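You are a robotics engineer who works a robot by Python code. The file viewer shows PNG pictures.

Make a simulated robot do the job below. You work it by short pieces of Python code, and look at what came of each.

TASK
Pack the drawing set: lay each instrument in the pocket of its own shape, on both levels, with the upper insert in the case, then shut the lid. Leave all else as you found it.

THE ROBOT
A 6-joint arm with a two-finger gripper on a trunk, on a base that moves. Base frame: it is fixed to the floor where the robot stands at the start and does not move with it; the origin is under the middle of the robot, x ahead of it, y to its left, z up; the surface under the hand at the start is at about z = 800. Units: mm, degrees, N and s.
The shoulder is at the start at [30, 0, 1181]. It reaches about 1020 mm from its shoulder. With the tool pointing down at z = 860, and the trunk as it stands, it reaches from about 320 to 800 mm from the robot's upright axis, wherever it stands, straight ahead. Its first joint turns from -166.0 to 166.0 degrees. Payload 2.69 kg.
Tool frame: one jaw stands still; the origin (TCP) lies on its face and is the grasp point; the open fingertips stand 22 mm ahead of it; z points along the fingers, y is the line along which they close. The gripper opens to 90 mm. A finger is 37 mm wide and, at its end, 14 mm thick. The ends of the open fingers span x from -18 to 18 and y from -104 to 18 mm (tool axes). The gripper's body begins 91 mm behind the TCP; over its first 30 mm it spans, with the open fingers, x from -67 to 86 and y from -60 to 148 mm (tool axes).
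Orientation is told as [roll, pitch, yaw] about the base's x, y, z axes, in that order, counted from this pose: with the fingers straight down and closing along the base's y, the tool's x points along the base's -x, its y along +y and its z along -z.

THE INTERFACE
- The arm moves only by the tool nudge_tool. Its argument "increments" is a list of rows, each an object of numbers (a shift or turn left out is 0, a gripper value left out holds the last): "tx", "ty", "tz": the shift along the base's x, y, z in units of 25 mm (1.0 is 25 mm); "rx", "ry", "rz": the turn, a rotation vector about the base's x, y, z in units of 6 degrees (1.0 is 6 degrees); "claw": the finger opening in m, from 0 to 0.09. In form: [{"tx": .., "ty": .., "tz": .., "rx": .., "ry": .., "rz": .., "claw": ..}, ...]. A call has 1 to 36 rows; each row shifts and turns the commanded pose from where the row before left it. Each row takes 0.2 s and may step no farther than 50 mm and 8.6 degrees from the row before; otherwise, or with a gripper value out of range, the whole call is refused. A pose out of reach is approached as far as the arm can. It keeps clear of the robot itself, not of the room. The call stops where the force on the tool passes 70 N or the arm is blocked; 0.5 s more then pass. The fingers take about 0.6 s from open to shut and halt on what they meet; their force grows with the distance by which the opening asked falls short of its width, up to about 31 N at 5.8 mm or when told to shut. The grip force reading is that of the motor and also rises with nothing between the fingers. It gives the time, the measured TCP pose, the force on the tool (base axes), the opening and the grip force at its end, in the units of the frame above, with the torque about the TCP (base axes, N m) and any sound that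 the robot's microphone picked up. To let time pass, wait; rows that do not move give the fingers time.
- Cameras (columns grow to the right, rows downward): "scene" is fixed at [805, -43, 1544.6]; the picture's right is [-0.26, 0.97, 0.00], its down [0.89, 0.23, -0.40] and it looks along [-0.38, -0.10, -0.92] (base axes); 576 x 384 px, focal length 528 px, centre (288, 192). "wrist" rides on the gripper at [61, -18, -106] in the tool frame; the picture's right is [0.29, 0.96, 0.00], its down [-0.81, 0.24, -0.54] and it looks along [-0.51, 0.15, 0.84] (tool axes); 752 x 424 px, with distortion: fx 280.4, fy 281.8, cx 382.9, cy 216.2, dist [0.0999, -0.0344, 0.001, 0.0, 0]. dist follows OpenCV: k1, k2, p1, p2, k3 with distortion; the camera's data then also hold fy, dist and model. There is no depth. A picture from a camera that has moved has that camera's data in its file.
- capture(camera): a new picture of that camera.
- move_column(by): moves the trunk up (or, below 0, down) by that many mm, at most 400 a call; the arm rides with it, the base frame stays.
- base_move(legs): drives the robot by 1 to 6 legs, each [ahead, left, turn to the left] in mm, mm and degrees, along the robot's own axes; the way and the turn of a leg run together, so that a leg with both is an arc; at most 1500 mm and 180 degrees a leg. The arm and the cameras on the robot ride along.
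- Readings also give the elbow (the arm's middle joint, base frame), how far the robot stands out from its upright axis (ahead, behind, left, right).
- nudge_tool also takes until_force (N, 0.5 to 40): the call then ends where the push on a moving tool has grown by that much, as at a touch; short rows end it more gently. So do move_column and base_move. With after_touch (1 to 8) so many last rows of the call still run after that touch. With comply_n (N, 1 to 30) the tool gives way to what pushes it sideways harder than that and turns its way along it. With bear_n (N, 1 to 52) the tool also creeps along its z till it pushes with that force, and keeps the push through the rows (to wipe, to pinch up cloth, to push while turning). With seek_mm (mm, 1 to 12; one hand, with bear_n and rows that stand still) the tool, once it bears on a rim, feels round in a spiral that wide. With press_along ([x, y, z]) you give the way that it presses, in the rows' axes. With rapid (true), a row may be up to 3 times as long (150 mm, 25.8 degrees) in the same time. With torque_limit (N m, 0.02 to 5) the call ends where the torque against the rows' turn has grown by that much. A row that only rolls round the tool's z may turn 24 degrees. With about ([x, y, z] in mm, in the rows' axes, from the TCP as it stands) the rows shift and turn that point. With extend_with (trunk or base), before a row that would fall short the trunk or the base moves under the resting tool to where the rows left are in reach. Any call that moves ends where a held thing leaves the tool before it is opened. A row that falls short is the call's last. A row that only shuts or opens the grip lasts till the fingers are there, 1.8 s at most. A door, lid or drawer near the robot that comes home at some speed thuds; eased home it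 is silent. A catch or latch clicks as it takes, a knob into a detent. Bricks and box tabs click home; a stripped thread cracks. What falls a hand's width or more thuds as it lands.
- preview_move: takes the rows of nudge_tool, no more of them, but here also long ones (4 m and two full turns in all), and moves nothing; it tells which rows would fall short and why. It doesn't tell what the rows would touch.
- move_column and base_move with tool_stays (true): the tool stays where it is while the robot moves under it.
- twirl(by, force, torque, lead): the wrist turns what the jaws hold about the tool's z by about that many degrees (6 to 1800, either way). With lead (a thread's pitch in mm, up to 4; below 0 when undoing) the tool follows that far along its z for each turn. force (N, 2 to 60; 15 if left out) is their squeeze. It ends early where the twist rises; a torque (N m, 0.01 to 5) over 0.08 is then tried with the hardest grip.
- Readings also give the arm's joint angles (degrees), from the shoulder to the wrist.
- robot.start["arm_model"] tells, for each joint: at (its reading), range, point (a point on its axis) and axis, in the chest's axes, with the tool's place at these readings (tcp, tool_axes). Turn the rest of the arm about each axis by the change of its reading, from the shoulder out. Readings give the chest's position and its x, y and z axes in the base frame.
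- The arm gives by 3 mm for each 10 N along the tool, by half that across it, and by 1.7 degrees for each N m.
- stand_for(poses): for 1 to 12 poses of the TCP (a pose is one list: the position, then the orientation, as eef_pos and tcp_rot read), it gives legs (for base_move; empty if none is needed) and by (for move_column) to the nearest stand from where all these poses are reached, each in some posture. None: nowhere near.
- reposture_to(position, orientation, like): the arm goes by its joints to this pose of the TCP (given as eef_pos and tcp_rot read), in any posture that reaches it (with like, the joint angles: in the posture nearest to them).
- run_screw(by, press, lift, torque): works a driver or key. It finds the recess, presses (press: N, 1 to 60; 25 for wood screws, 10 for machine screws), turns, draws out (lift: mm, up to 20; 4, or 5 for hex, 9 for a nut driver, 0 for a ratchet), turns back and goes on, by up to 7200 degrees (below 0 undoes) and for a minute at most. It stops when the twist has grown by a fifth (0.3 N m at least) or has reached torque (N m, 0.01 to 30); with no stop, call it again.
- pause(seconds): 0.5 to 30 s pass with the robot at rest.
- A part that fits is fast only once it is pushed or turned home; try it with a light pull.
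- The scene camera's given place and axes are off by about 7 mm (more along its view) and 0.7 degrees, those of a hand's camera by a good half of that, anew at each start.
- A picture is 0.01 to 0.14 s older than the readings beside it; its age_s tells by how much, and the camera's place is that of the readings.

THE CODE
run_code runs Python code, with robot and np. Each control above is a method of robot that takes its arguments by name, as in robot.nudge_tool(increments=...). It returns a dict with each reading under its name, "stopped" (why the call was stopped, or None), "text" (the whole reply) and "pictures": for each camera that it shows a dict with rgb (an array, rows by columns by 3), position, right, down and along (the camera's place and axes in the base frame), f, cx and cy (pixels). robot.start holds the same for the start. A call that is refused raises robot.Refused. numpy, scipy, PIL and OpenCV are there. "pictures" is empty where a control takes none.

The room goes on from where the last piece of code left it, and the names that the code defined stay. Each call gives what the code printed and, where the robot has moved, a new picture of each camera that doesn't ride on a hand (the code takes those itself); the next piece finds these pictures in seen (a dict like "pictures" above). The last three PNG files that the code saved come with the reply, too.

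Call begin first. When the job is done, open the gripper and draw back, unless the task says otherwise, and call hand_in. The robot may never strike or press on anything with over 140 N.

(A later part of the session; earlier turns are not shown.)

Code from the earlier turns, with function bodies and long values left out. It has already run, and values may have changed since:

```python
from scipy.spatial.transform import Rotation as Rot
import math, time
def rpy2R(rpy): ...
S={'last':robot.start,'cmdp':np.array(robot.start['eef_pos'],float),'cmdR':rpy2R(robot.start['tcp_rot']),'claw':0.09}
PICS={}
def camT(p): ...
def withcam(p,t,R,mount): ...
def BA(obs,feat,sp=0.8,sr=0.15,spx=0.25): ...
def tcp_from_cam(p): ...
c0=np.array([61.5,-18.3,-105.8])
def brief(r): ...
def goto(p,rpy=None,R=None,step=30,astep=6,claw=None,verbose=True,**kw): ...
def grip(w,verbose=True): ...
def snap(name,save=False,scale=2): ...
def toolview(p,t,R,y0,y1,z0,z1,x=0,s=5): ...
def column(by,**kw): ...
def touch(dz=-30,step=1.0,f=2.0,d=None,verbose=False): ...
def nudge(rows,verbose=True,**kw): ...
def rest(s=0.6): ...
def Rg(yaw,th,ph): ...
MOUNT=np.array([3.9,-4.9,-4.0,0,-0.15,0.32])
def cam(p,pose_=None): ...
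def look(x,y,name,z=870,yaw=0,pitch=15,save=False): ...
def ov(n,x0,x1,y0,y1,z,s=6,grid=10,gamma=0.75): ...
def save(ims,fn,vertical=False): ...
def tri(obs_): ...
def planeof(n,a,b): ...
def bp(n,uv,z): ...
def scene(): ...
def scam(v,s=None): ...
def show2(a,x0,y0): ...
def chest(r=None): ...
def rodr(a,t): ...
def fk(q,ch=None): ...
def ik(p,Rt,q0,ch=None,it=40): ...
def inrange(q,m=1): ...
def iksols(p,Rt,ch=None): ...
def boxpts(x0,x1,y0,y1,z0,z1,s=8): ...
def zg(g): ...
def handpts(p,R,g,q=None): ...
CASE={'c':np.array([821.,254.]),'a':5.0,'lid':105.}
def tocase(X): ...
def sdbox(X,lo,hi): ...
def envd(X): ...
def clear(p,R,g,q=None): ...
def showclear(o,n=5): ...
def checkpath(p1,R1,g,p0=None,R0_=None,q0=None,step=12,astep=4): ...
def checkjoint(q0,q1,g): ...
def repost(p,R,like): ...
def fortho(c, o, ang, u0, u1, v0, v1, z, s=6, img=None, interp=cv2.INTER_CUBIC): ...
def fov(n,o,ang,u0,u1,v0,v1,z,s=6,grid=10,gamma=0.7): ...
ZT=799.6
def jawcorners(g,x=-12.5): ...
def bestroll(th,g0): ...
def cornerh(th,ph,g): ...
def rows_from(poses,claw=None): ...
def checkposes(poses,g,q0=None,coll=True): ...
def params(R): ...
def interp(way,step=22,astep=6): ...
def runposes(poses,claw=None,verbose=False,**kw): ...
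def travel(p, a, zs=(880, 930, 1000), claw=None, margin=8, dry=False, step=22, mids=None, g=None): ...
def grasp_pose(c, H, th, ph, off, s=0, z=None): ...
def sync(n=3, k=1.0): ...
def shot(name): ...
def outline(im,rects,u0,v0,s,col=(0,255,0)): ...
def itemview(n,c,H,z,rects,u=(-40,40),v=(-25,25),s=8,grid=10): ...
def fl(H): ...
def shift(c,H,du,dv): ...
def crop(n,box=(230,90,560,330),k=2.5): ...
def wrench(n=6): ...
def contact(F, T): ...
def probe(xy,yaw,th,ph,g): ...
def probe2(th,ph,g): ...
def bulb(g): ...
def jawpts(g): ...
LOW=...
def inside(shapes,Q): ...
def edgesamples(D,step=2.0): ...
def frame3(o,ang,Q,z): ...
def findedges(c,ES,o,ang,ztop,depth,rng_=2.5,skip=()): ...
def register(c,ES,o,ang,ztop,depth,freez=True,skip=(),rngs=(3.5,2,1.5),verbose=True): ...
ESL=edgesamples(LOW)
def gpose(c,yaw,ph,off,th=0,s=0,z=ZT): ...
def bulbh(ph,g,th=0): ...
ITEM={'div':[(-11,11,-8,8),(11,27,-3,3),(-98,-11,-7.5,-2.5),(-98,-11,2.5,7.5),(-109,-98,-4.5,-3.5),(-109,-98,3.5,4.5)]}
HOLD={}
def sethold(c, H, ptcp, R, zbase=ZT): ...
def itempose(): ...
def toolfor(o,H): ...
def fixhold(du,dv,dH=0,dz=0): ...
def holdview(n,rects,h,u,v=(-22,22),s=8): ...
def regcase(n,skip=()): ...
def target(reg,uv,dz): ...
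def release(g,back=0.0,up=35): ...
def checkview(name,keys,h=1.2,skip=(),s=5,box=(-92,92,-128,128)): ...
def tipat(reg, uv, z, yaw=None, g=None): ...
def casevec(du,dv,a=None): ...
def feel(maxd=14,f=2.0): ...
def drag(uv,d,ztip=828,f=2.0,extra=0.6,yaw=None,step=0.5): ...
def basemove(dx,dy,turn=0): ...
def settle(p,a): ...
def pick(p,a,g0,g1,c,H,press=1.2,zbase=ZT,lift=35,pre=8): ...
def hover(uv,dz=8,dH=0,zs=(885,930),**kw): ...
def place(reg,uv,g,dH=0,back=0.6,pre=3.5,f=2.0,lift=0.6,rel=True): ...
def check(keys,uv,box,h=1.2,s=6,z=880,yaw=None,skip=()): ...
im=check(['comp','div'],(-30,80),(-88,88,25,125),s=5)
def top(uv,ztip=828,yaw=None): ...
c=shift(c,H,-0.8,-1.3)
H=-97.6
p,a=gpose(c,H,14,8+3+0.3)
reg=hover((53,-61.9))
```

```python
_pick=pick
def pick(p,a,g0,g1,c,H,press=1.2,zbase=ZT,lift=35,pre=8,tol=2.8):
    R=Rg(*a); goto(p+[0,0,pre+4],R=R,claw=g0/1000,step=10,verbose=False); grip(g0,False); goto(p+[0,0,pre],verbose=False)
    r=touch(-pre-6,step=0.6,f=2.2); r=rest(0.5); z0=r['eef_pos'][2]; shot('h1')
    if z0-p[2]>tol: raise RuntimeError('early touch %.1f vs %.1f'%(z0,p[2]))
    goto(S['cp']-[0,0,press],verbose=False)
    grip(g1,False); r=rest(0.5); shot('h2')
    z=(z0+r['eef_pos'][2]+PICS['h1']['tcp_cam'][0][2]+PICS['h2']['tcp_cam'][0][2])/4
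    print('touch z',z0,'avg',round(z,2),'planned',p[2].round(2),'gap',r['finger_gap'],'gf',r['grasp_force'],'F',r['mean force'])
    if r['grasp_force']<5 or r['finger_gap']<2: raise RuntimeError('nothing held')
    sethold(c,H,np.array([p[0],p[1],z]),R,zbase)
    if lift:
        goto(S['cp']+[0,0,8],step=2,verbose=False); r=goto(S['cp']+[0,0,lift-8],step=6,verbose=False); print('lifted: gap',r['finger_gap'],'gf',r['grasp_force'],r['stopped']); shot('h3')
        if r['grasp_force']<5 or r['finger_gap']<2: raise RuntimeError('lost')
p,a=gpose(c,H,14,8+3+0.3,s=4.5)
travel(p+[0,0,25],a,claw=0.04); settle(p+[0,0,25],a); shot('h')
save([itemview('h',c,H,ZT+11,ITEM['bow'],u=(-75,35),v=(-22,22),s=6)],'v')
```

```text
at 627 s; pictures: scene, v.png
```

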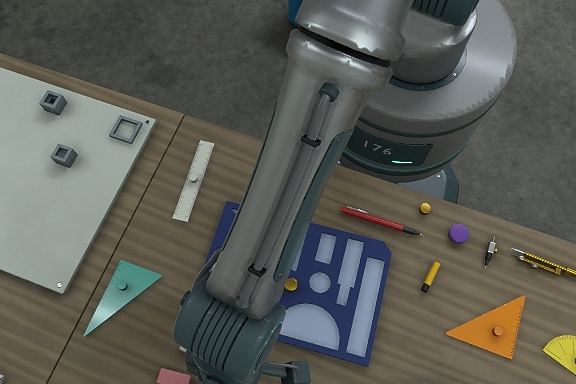

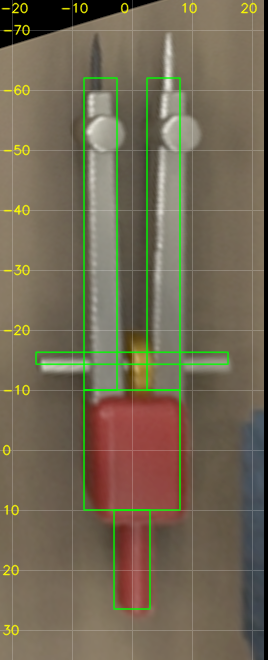

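```python
c=shift(c,H,1.6,1.3); H=-97.7
p,a=gpose(c,H,14,8+3+0.3,s=4.5)
pick(p,a,17.5,9,c,H)
reg=hover((53,-61.9))
save([holdview('p',ITEM['bow'],11,(-80,35),(-22,22),s=7),PICS['p']['rgb']],'v')
```

```text
touch z 821.7 avg 821.29 planned 820.95 gap 14.6 gf 30.4 F [0.35, 0.52, 3.55]
lifted: gap 14.6 gf 30.6 None
[(('body', 'lid'), 5.2), (('jaw', 'cfloor'), 6.8), (('fix', 'cfloor'), 8.3), (('fix', 'cfar'), 14.5)]
gap 14.6
reg [820.31 253.17   4.97 812.18  -0.1 ] n 350 nu 11 mad 0.05
at 645 s; pictures: scene, v.png
```

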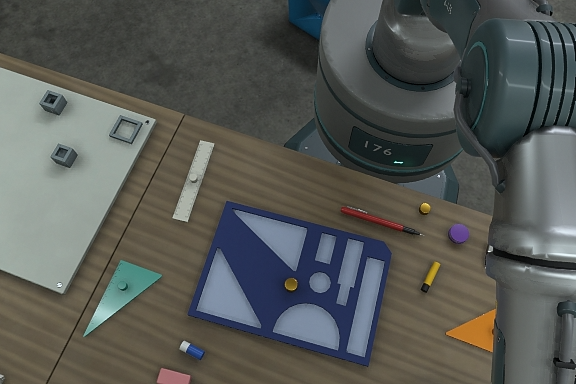

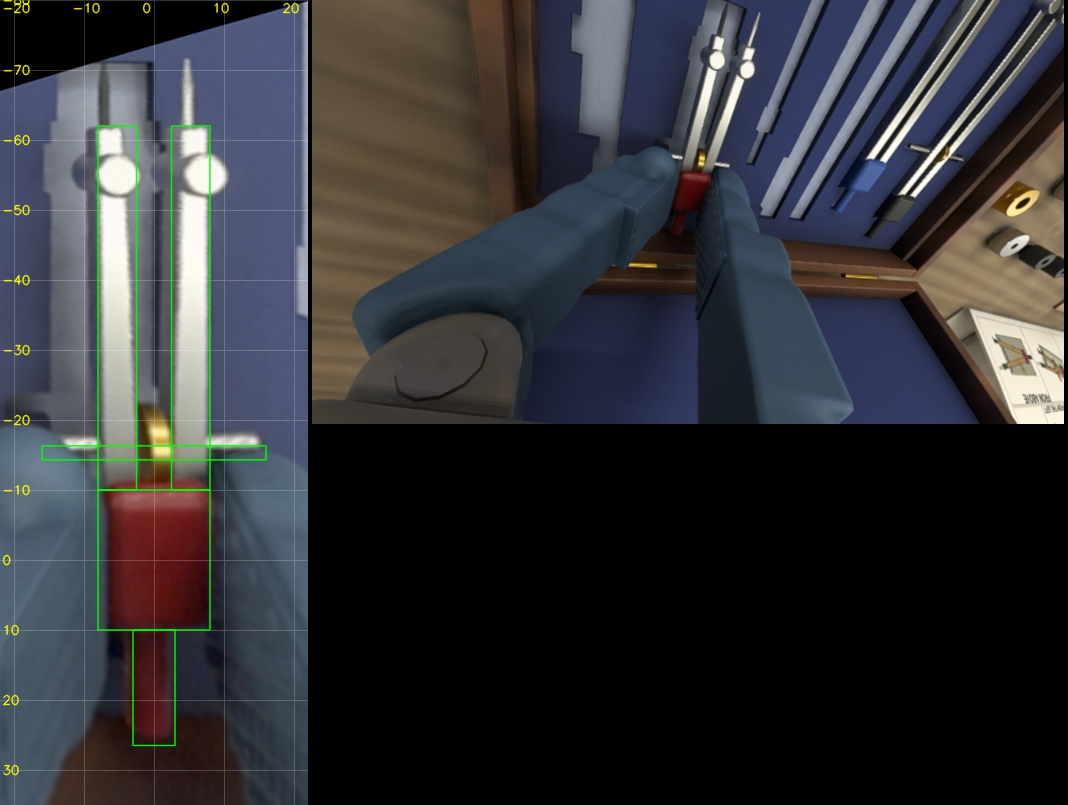

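```python
fixhold(0.0,0.2)
place(reg,(53,-61.9),18.5)
im=check(['bow'],(20,-62),(-40,88,-120,-20),s=5); save(im,'v')
top((51,-62))
```

```text
underside over insert top at touch -1.2 F [-0.01, 0.28, 0.08]
reg [821.35 254.61   4.93 811.28  -0.08] n 447 nu 27 mad 0.05
top (51, -62) 821.3 821.8 [-0.04, -0.39, 1.55]
at 662 s; pictures: scene, v.png
```

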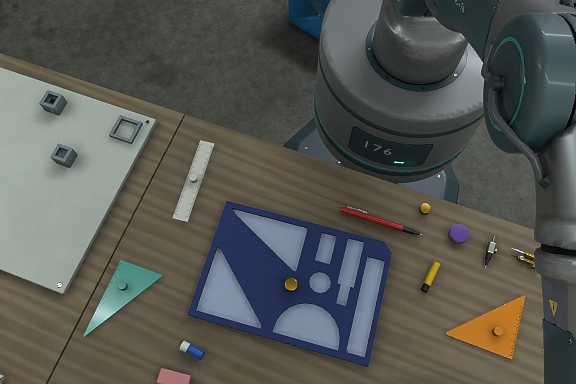

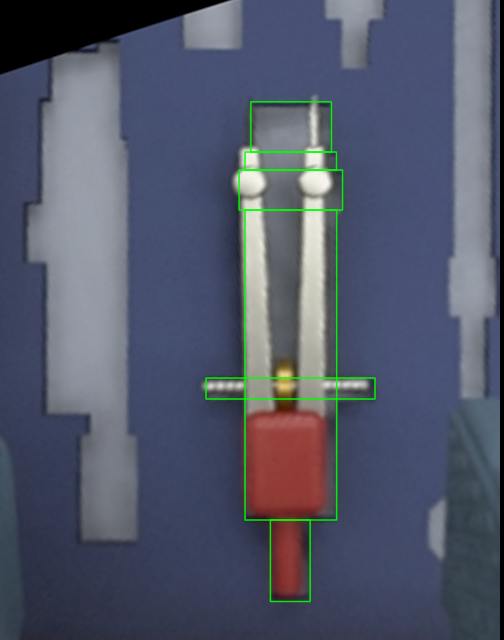

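```python
reg1=regcase('p1'); o1=frame3(reg1[:2],reg1[2],(53,-61.9),0)[:2]; pz=PICS['p1']['cmd']; zu=(pz[0]+pz[1]@HOLD['t'])[2]
v1=itemview('p1',o1,reg1[2],zu+11,ITEM['bow'],u=(-80,35),v=(-22,22),s=6)
drag((-2,-63.5),(0.8,2.2))
im=check(['bow'],(20,-62),(-30,88,-85,-40),s=6); save([v1,im],'v')
```

```text
reg [821.37 254.18   4.99 811.95  -0.1 ] n 350 nu 11 mad 0.05
top before (824.7, [0.25, 0.55, 1.74]) F after drag [0.37, 0.63, 0.44] top after (822.2, [-0.38, 0.09, 1.56])
reg [821.15 254.03   5.02 812.09  -0.08] n 446 nu 30 mad 0.05
at 675 s; pictures: scene, v.png
```

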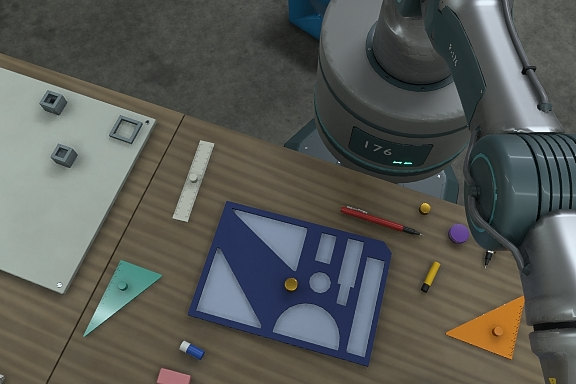

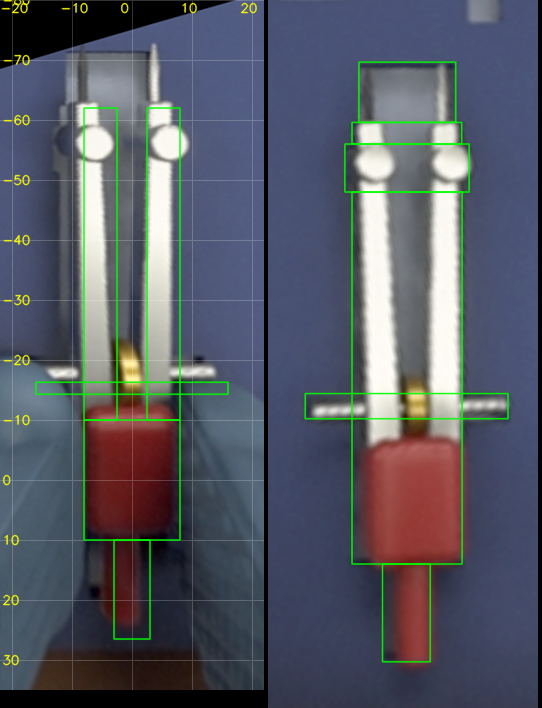

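```python
drag((53,-60.6),(0,-1.6))
top((-2,-62))
im=check(['bow'],(20,-62),(-30,88,-85,-40),s=6); save([im],'v')
```

```text
top before (819.8, [-0.72, 0.7, 1.89]) F after drag [-0.42, 0.3, 0.86] top after (820.1, [0.29, -0.1, 0.74])
top (-2, -62) 818.9 820.4 [0.46, 0.06, 1.0]
reg [820.66 254.94   4.82 811.69  -0.08] n 442 nu 27 mad 0.05
at 697 s; pictures: scene, v.png
```

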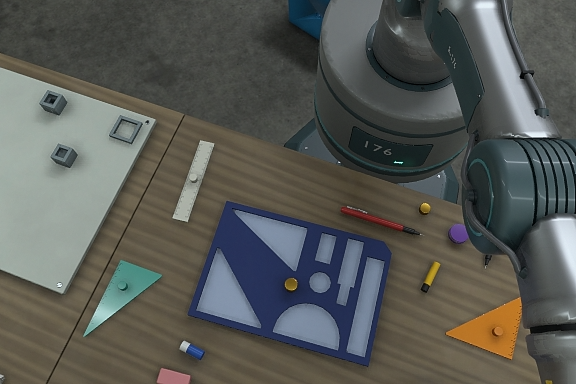

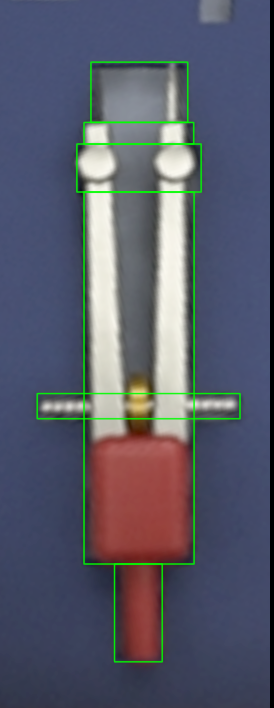

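```python
def align(reg,uv,dz,dH=0,n=2,regf=None,tol=0.3):
    regf=regf or regcase
    for i in range(n+1):
        o,Ht=target(reg,uv,dz); pt,Rt=toolfor(o,Ht+dH)
        if i>0:
            e=pt-S['cp']; ea=np.degrees(Rot.from_matrix(Rt@S['cR'].T).as_rotvec()[2]); print('  residual',e.round(2),round(ea,2))
            if (np.linalg.norm(e[:2])<tol and abs(ea)<0.25 and abs(e[2])<0.7) or i==n: break
        goto(pt,R=Rt,step=5,verbose=False); rest(0.5); shot('p1'); reg=regf('p1')
    return reg
def regcase(n,skip=(),verbose=False):
    out=register(cam(PICS[n]),ESL,CASE['c'],CASE['a'],812,3.8,skip=tuple(skip)+tuple(DONE),verbose=verbose)
    return out[0]
DONE=['div','comp','bow']
def place(reg,uv,g,dH=0,back=0.6,dz=1.2,regf=None,down=0.0):
    reg=align(reg,uv,dz,dH,3,regf)
    print('F',S['last'].get('mean force'),'reg',reg[:4])
    if down: goto(S['cp']-[0,0,down],verbose=False)
    release(g,back)
ITEM['bar']=[(-10,10,-7,7),(10,79,-3,3),(79,89,-4,4),(89,107,-1.6,1.6)]
c=np.array([800.8,44.5]); H=-23.3
p,a=gpose(c,H,16,7+3.4+0.3); print(showclear(clear(p,Rg(*a),16)))
travel(p+[0,0,25],a,claw=0.04); settle(p+[0,0,25],a); shot('h')
save([itemview(n,c,H,ZT+h,ITEM['bar'],u=(-20,115),v=(-16,16),s=6) for n,h in [('h',12),('m10',12),('m9',12),('h',9),('m10',9),('m9',9)]],'v')
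```

```text
[(('jaw', 'table'), -1.4), (('fix', 'table'), 0.0), (('fix', 'cright'), 38.8), (('fix', 'cfloor'), 39.0), (('jaw', 'insert'), 40.3)]
at 702 s; pictures: scene, v.png
```

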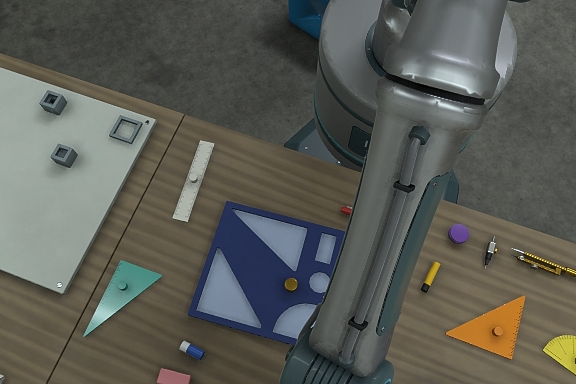

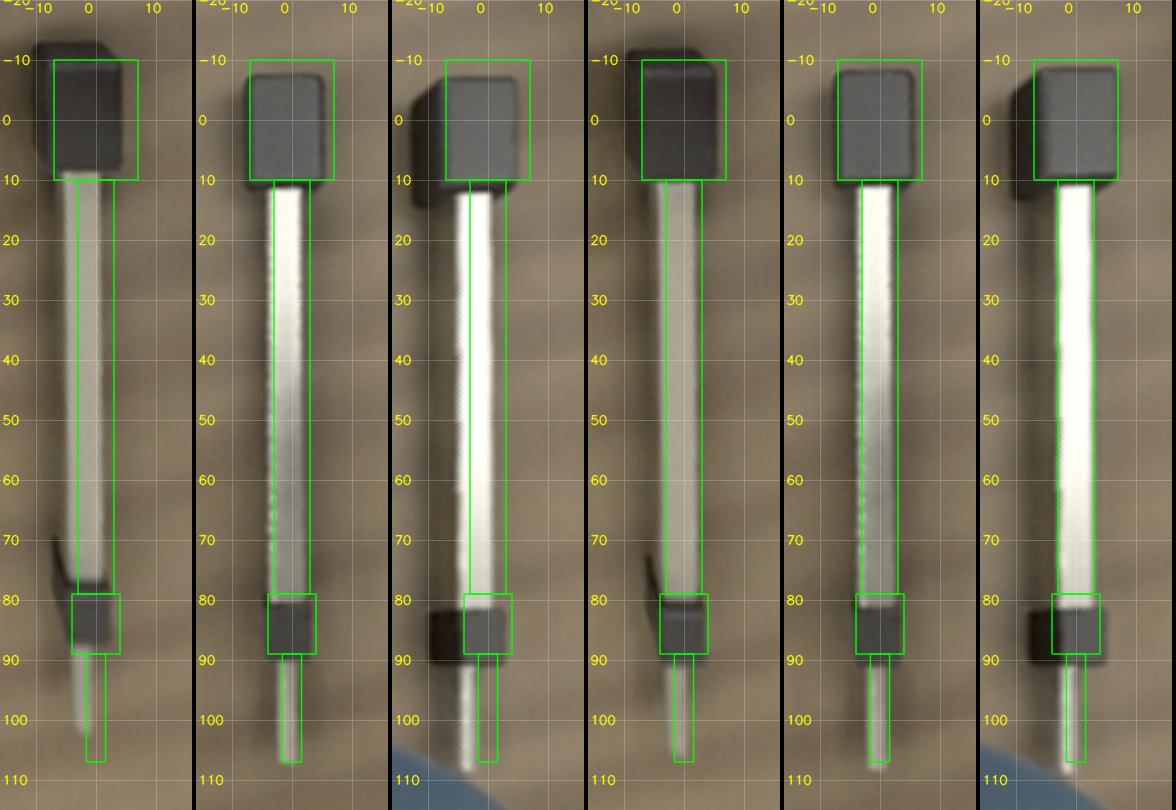

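```python
c=shift(c,H,-0.8,-1.4); H=-23.2
p,a=gpose(c,H,16,7+3.4+0.2)
pick(p,a,15.5,7,c,H)
reg=hover((-67.5,-24.8))
save([holdview('p',ITEM['bar'],12,(-20,115),(-16,16),s=6),PICS['p']['rgb']],'v')
```

```text
touch z 820.9 avg 821.27 planned 820.75 gap 12.0 gf 31.0 F [-0.66, 1.4, 3.14]
lifted: gap 12.0 gf 31.2 None
[(('fix', 'cnear'), 4.5), (('jaw', 'cnear'), 5.5), (('jaw', 'cfloor'), 7.1), (('fix', 'cfloor'), 8.5)]
gap 12.0
at 717 s; pictures: scene, v.png
```

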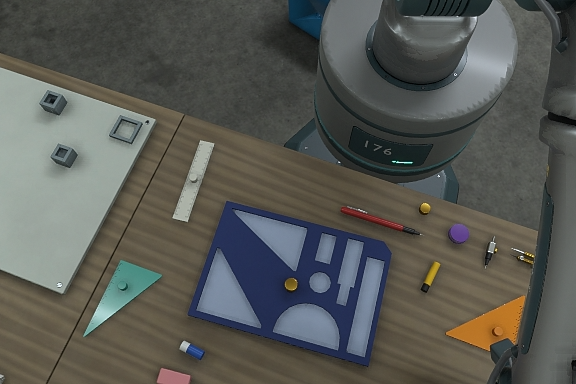

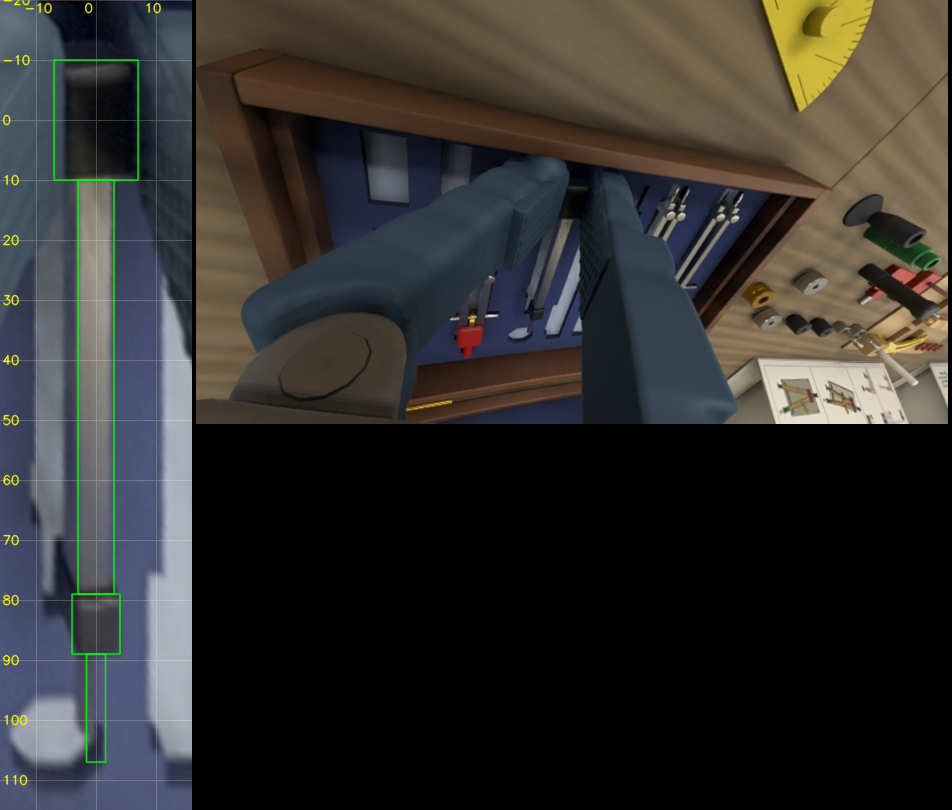

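```python
print(reg); regcase('p',verbose=True)
fixhold(0.3,0.2)
place(reg,(-67.5,-24.8),16)
im=check(['bar'],(-30,-25),(-88,60,-45,-5),s=6); save(im,'v')
top((-67,-25)); top((17,-25))
```

```text
[820.44 254.74   5.14 812.77  -0.07   0.  ]
reg [820.44 254.74   5.14 812.77  -0.07] n 172 nu 24 mad 0.06
  residual [ 0.53 -0.32 -1.73] -0.3
  residual [ 0.28 -0.09  0.5 ] 0.18
F [-0.19, -0.23, -0.29] reg [821.3  254.19   5.02 811.54]
top (-67, -25) 818.0 817.6 [-0.08, 0.26, 1.24]
top (17, -25) 818.3 818.4 [-0.16, 0.16, 0.24]
at 742 s; pictures: scene, v.png
```

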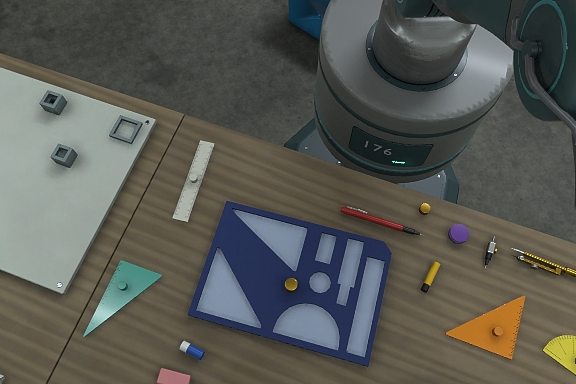

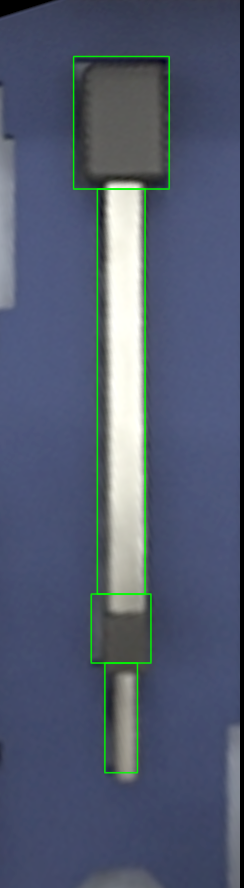

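```python
DONE.append('bar')
H=81.5; c=shift((527.7,316.5),H,-68,98.75)
ims=[]
for n,h in [('m0',5),('m1',5),('m0',10),('m1',10),('m2',10),('m12',10)]:
    ims.append(outline(fov(n,c,H,-38,74,-120,-88,ZT+h,7),LOW['drop'],-38,-120,7))
save(ims,'v')
Hn=172.3; cn=shift((501.8,189),Hn,28,48.7); ims=[]
for n,h in [('m1',5),('m0',5),('m2',5),('m1',10),('m0',10),('m2',10)]:
    ims.append(outline(fov(n,cn,Hn,-86,-22,-63,-35,ZT+h,8),LOW['nib'],-86,-63,8))
save(ims,'v2')
```

```text
at 742 s; pictures: v.png, v2.png
```

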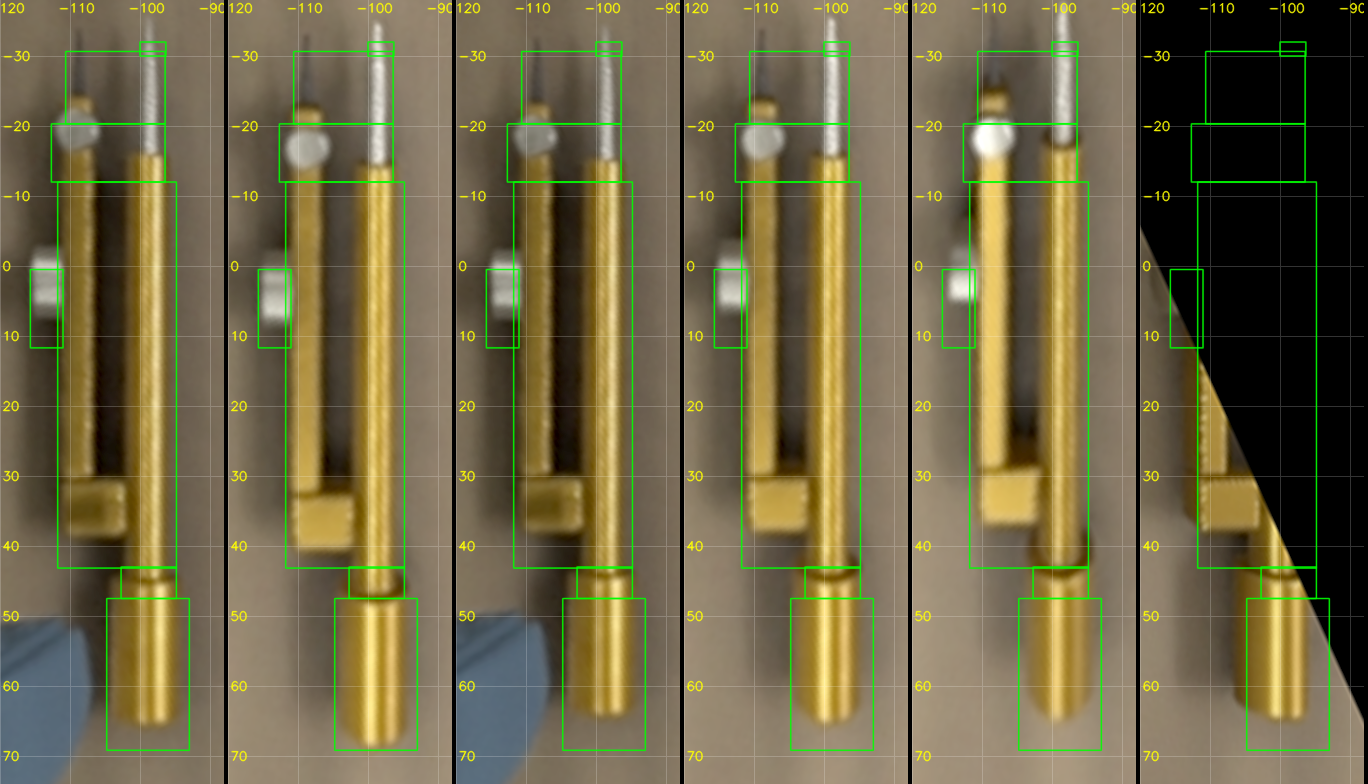

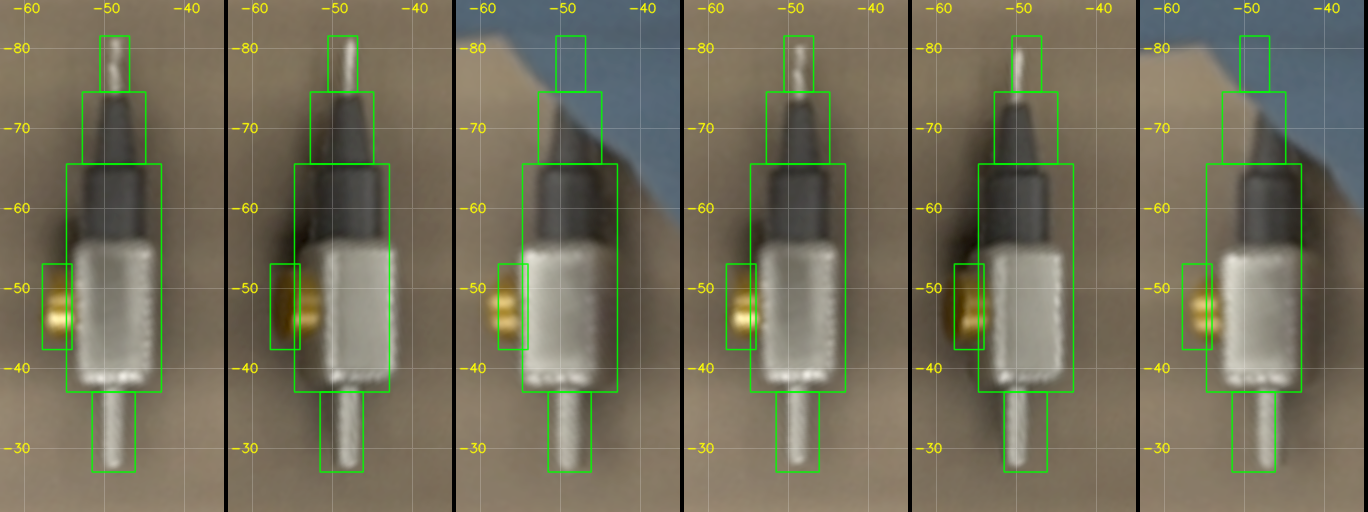

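```python
# item frame: origin at pocket coords (26,-103.2)
def rel(rects,u0,v0): return [(r[0]-u0,r[1]-u0,r[2]-v0,r[3]-v0) if len(r)==4 else (r[0]-u0,r[1]-v0,r[2]) for r in rects]
ITEM['drop']=rel([(33.5,42,-110.7,-102),(-20,33.5,-110.7,-106.4),(-11.5,47.5,-101.7,-95.7),(47.5,68,-103.7,-93.7),(1.5,10.5,-114.6,-110.7),(-31,-11.5,-99.6,-97.8)],28,-103.2)
H=81.5; c=shift((527.7,316.5),H,-68+28-3.3,98.75-103.2)
p,a=gpose(c,H-180,15,7.5+3+0.2); print(p,[q.round(0) for q in iksols(p,Rg(*a))],showclear(clear(p,Rg(*a),16)))
sethold(c,H,p,Rg(*a)); o,Ht=target([*CASE['c'],CASE['a'],812],(28,-103.2),7); pt,Rt=toolfor(o,Ht)
print([q.round(0) for q in iksols(pt,Rt)],showclear(clear(pt,Rt,18)))
travel(p+[0,0,25],a,claw=0.04); settle(p+[0,0,25],a); shot('h')
save([itemview('h',c,H,ZT+h,ITEM['drop'],u=(-65,45),v=(-20,20),s=7) for h in (6,11)],'v')
```

```text
[530.65 272.28 820.85] [array([-43.,  17.,   0., 133., -31.,  23., 170.]), array([-43.,  17.,   0., 133., 149., -23., -10.])] [(('jaw', 'table'), -0.9), (('fix', 'table'), 0.0), (('body', 'table'), 77.1), (('body', 'cnear'), 125.7), (('body', 'cfloor'), 146.4)]
[array([ -16.,   50.,    0.,   69.,  -16.,   65., -162.]), array([-16.,  50.,   0.,  69., 164., -65.,  18.])] [(('fix', 'cright'), -0.0), (('jaw', 'cfloor'), 5.1), (('fix', 'cfloor'), 7.0), (('body', 'lid'), 9.5), (('jaw', 'table'), 17.5)]
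at 747 s; pictures: scene, v.png
```

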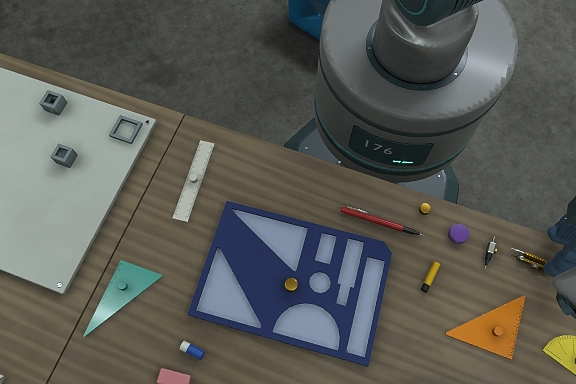

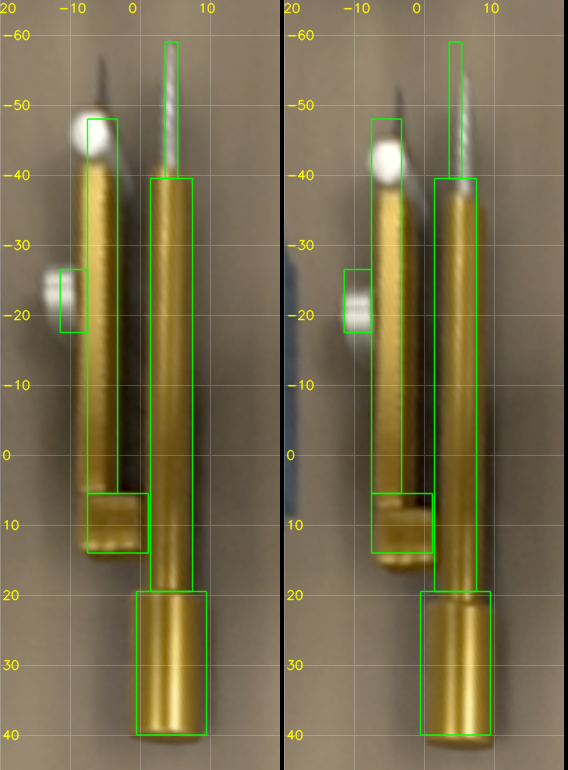

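```python
c=shift(c,H,1.0,-0.1)
p,a=gpose(c,H-180,16,7.5+3+0.2,s=-1.0)
pick(p,a,16,8.5,c,H)
save([holdview(n,ITEM['drop'],5.5,(-65,45),(-20,20),s=7) for n in ('h1','h2','h3')],'v')
```

```text
RESYNC [ 1.1 -1.2  1.8] [-0.   0.6  0.2] stopped in row 2: the held thing left the tool; the commanded pose is now the measured one
touch z 821.5 avg 822.17 planned 820.75 gap 6.7 gf 0.0 F [-0.42, -0.02, 4.29]
Traceback (most recent call last):
  File "code67", line 4, in <module>
    pick(p,a,16,8.5,c,H)
    ~~~~^^^^^^^^^^^^^^^^
  File "code57", line 11, in pick
    if r['grasp_force']<5 or r['finger_gap']<2: raise RuntimeError('nothing held')
                                                ^^^^^^^^^^^^^^^^^^^^^^^^^^^^^^^^^^
RuntimeError: nothing held
at 756 s; pictures: scene
```

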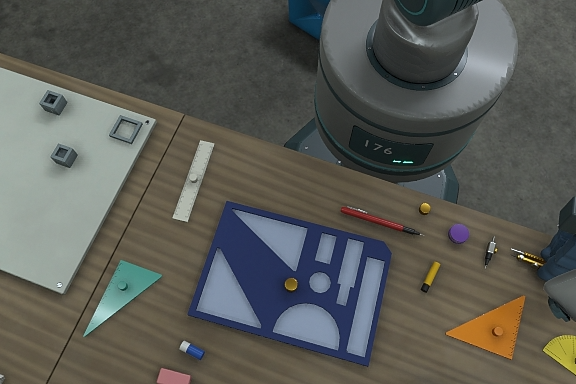

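```python
goto(S['cp']+[0,0,4],step=2,verbose=False); grip(18,False); goto(p+[0,0,25],R=Rg(*a),step=5,verbose=False); grip(40,False); settle(p+[0,0,25],a); shot('h')
save([crop('h1',(250,0,520,300),1.8),crop('h2',(250,0,520,300),1.8),itemview('h',c,H,ZT+5.5,ITEM['drop'],u=(-65,45),v=(-20,20),s=5)],'v')
```

```text
at 760 s; pictures: scene, v.png
```

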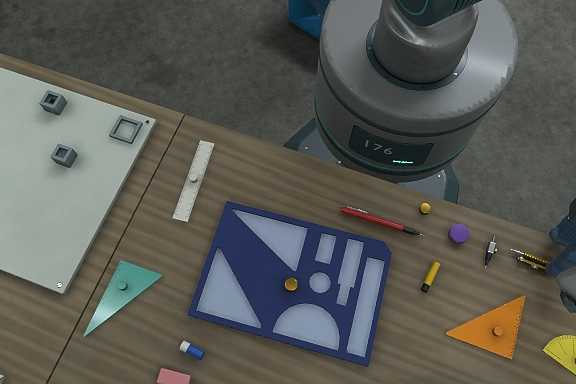

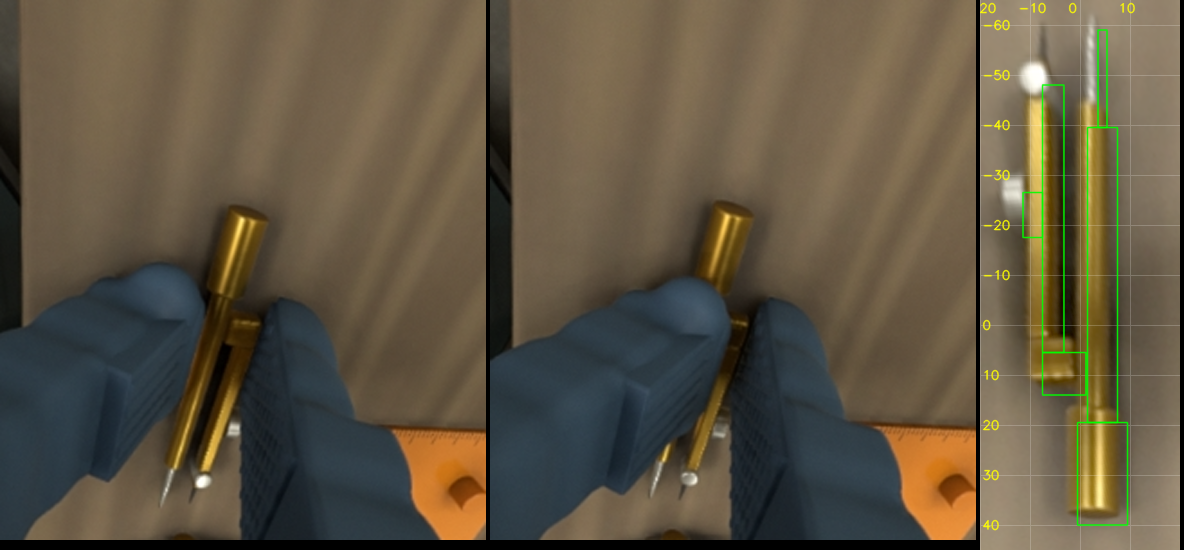

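```python
c=shift(c,H,-2.3,-1.5); H=H+0.7
p,a=gpose(c,H,16,7.5+1.7+0.2,s=1.0)
travel(p+[0,0,25],a,claw=0.04); settle(p+[0,0,25],a); shot('h')
save([itemview('h',c,H,ZT+h,ITEM['drop'],u=(-65,45),v=(-20,20),s=6) for h in (5.5,10.5)],'v')
sethold(c,H,p,Rg(*a))
for dv in (0,5,8,10,12):
    o,Ht=target([*CASE['c'],CASE['a'],812],(28,-103.2+dv),5); pt,Rt=toolfor(o,Ht); print(dv,showclear(clear(pt,Rt,17),3))
```

```text
0 [(('jaw', 'cright'), -3.6), (('jaw', 'cfloor'), 3.1), (('fix', 'cfloor'), 5.0)]
5 [(('jaw', 'cright'), -2.8), (('jaw', 'cfloor'), 3.1), (('fix', 'cfloor'), 5.0)]
8 [(('jaw', 'cright'), -2.2), (('jaw', 'cfloor'), 3.1), (('fix', 'cfloor'), 5.0)]
10 [(('jaw', 'cright'), -0.8), (('jaw', 'cfloor'), 3.1), (('fix', 'cfloor'), 5.0)]
12 [(('jaw', 'cright'), -0.8), (('jaw', 'cfloor'), 3.1), (('fix', 'cfloor'), 5.0)]
at 768 s; pictures: scene, v.png
```

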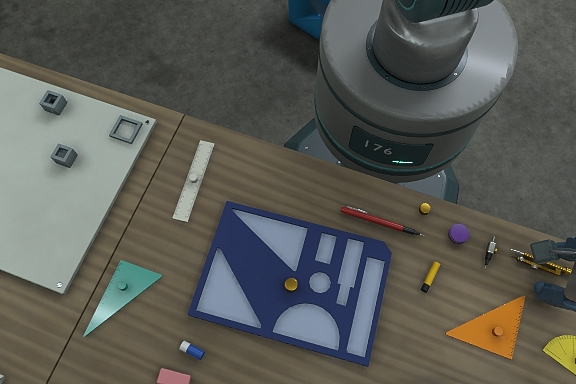

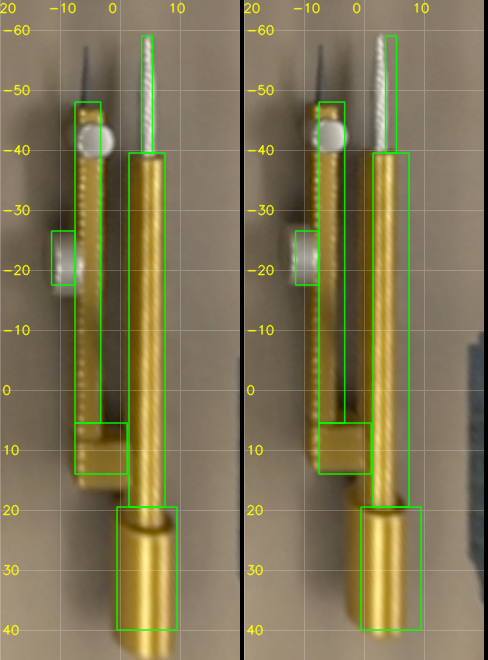

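```python
c=shift(c,H,0.3,-0.2)
p,a=gpose(c,H,16,7.5+1.7+0.2,s=1.5)
pick(p,a,15.5,8.5,c,H)
save([holdview(n,ITEM['drop'],5.5,(-65,45),(-20,20),s=6) for n in ('h1','h2','h3')],'v')
```

```text
touch z 822.2 avg 821.63 planned 820.75 gap 6.3 gf 0.1 F [-0.52, -0.65, 7.08]
Traceback (most recent call last):
  File "code70", line 4, in <module>
    pick(p,a,15.5,8.5,c,H)
    ~~~~^^^^^^^^^^^^^^^^^^
  File "code57", line 11, in pick
    if r['grasp_force']<5 or r['finger_gap']<2: raise RuntimeError('nothing held')
                                                ^^^^^^^^^^^^^^^^^^^^^^^^^^^^^^^^^^
RuntimeError: nothing held
at 776 s; pictures: scene
```

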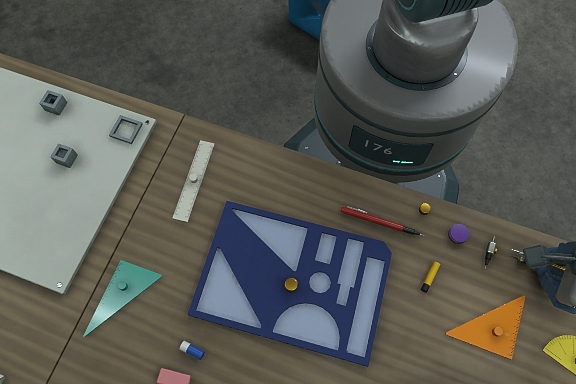

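```python
goto(S['cp']+[0,0,4],step=2,verbose=False); grip(18,False); goto(p+[0,0,25],R=Rg(*a),step=5,verbose=False); grip(40,False); settle(p+[0,0,25],a); shot('h')
save([crop('h1',(250,0,520,300),1.8),crop('h2',(250,0,520,300),1.8),itemview('h',c,H,ZT+5.5,ITEM['drop'],u=(-65,45),v=(-20,20),s=5)],'v')
```

```text
at 781 s; pictures: scene, v.png
```

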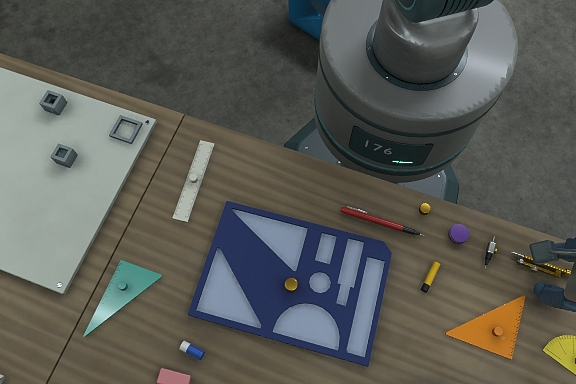

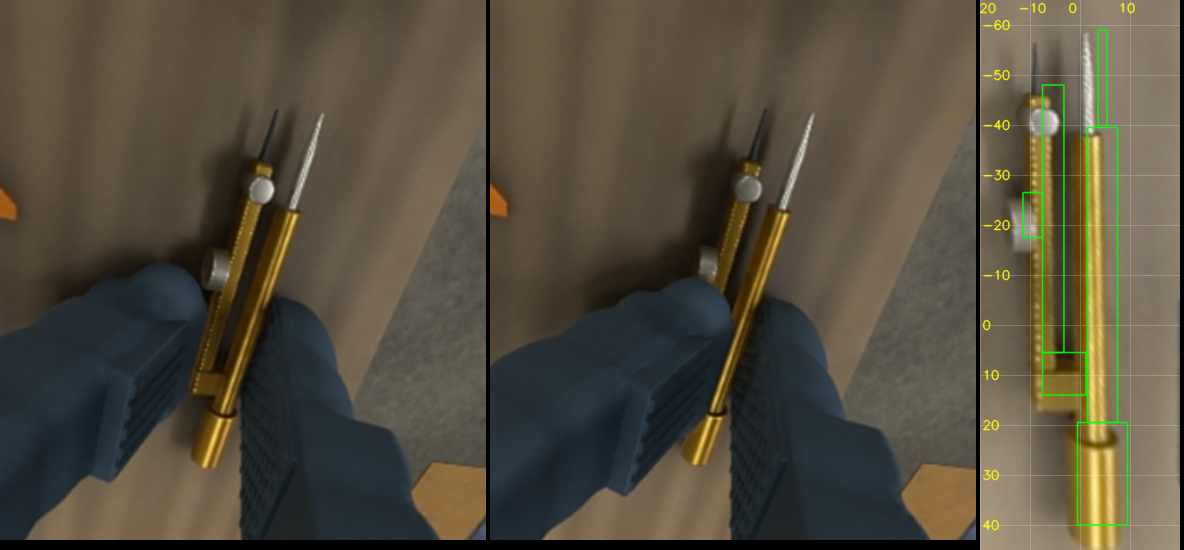

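```python
c=shift(c,H,0.8,-2.0); H=H+1.0
p,a=gpose(c,H,15,7.5+1.6+0.2,s=1.5)
try:
    pick(p,a,15.3,10,c,H,press=4.5,lift=0)
except RuntimeError as e: print(e)
save([crop('h1',(250,0,520,300),1.8),crop('h2',(250,0,520,300),1.8)],'v')
```

```text
touch z 820.9 avg 821.89 planned 820.85 gap 8.5 gf 0.0 F [-0.24, 1.12, 16.87]
nothing held
at 789 s; pictures: scene, v.png
```

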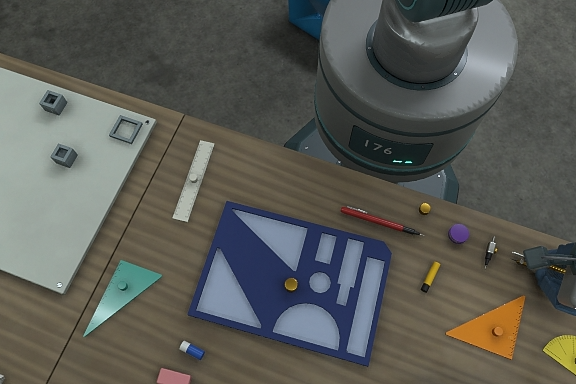

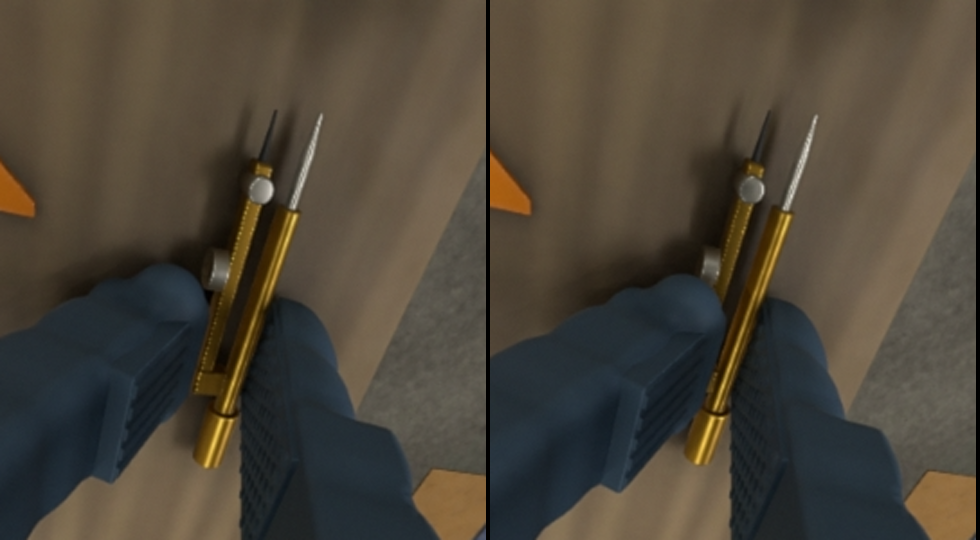

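```python
goto(p+[0,0,3],R=Rg(*a),step=2,verbose=False); grip(18,False); goto(p+[0,0,25],step=5,verbose=False); grip(40,False); settle(p+[0,0,25],a); shot('h')
save([itemview('h',c,H,ZT+5.5,ITEM['drop'],u=(-65,45),v=(-20,20),s=5)],'v')
def cageposes(way,ph,off,s,dz,step=6,astep=4):
    out=[]
    for (c0_,y0),(c1_,y1) in zip(way[:-1],way[1:]):
        c0_,c1_=np.array(c0_,float),np.array(c1_,float); n=max(1,int(math.ceil(max(np.linalg.norm(c1_-c0_)/step,abs(y1-y0)/astep))))
        for i in range(1,n+1):
            p_,a_=gpose(c0_+(c1_-c0_)*i/n,y0+(y1-y0)*i/n,ph,off,s=s); out.append((p_+[0,0,dz],Rg(*a_)))
    return out
for turn in (-180,180):
    ps=cageposes([(c,H),((535,315),H),((535,315),H+turn)],14,9.2,1.5,1.0)
    w,prob,q=checkposes(ps,14); print(turn,prob,q.round(0),showclear(w,4))
print(S['last']['joint angles'])
```

```text
-180 [] [-46.  20.   0. 127. -26.  26. 166.] [(('fix', 'table'), 1.0), (('jaw', 'table'), 1.7), (('body', 'table'), 79.6), (('body', 'leftstuff'), 82.6)]
180 ['limit@46 [ -47.   22.    0.  124.  -25.   33. -171.]'] [ -47.   22.    0.  124.  -25.   33. -171.] [(('fix', 'table'), 1.0), (('jaw', 'table'), 1.7), (('body', 'table'), 79.6), (('body', 'cnear'), 108.5)]
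[-32.1, 22.4, 0.0, 118.1, 12.3, 51.6, -60.3]
at 794 s; pictures: scene, v.png
```

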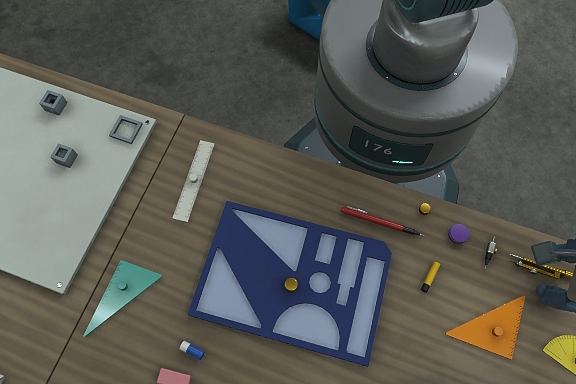

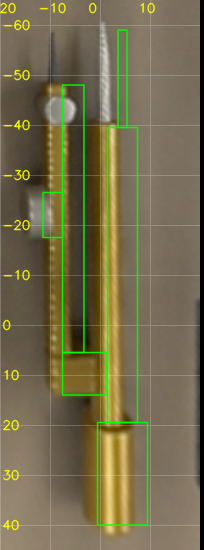

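```python
c=shift(c,H,-1.5,-2.2); H=H+0.8
p,a=gpose(c,H,14,9.4,s=1.5)
goto(p+[0,0,10],R=Rg(*a),claw=0.016,verbose=False); r=touch(-14,step=0.6,f=2.2); r=rest(); print(r['eef_pos'],p); dz=S['cp'][2]-p[2]+0.5
goto(S['cp']+[0,0,0.8],verbose=False); grip(14,False)
c2=np.array([c[0]+2,c[1]+4]); H2=-95.4
ps=cageposes([(c,H),(c2,H2)],14,9.4,1.5,dz,astep=3.5)
w,prob,q=checkposes(ps,14); print(prob,q.round(0))
r=runposes(ps); brief(r); shot('h1')
goto(S['cp']+[0,0,3],step=2,verbose=False); grip(18,False); goto(S['cp']+[0,0,25],step=5,verbose=False)
c,H=c2,H2
p,a=gpose(c,H+180,5,9.4,s=-1.5)
travel(p+[0,0,25],a,claw=0.04); settle(p+[0,0,25],a); shot('h')
save([crop('h1',(250,0,520,300),1.8),itemview('h',c,H,ZT+5.5,ITEM['drop'],u=(-65,45),v=(-25,25),s=6),ov('h',460,560,200,340,ZT,s=5)],'v')
```

```text
[527.8, 271.9, 820.4] [527.53 272.45 820.95]
[] [-42.  18.   0. 132. -27.  22. 162.]
t 812.4 pos [536.9, 273.9, 824.8] rot [14.1, -0.1, -94.8] F [-0.6, -0.6, 10.5] gap 13.7 gf 0.0 stop None
at 824 s; pictures: scene, v.png
```

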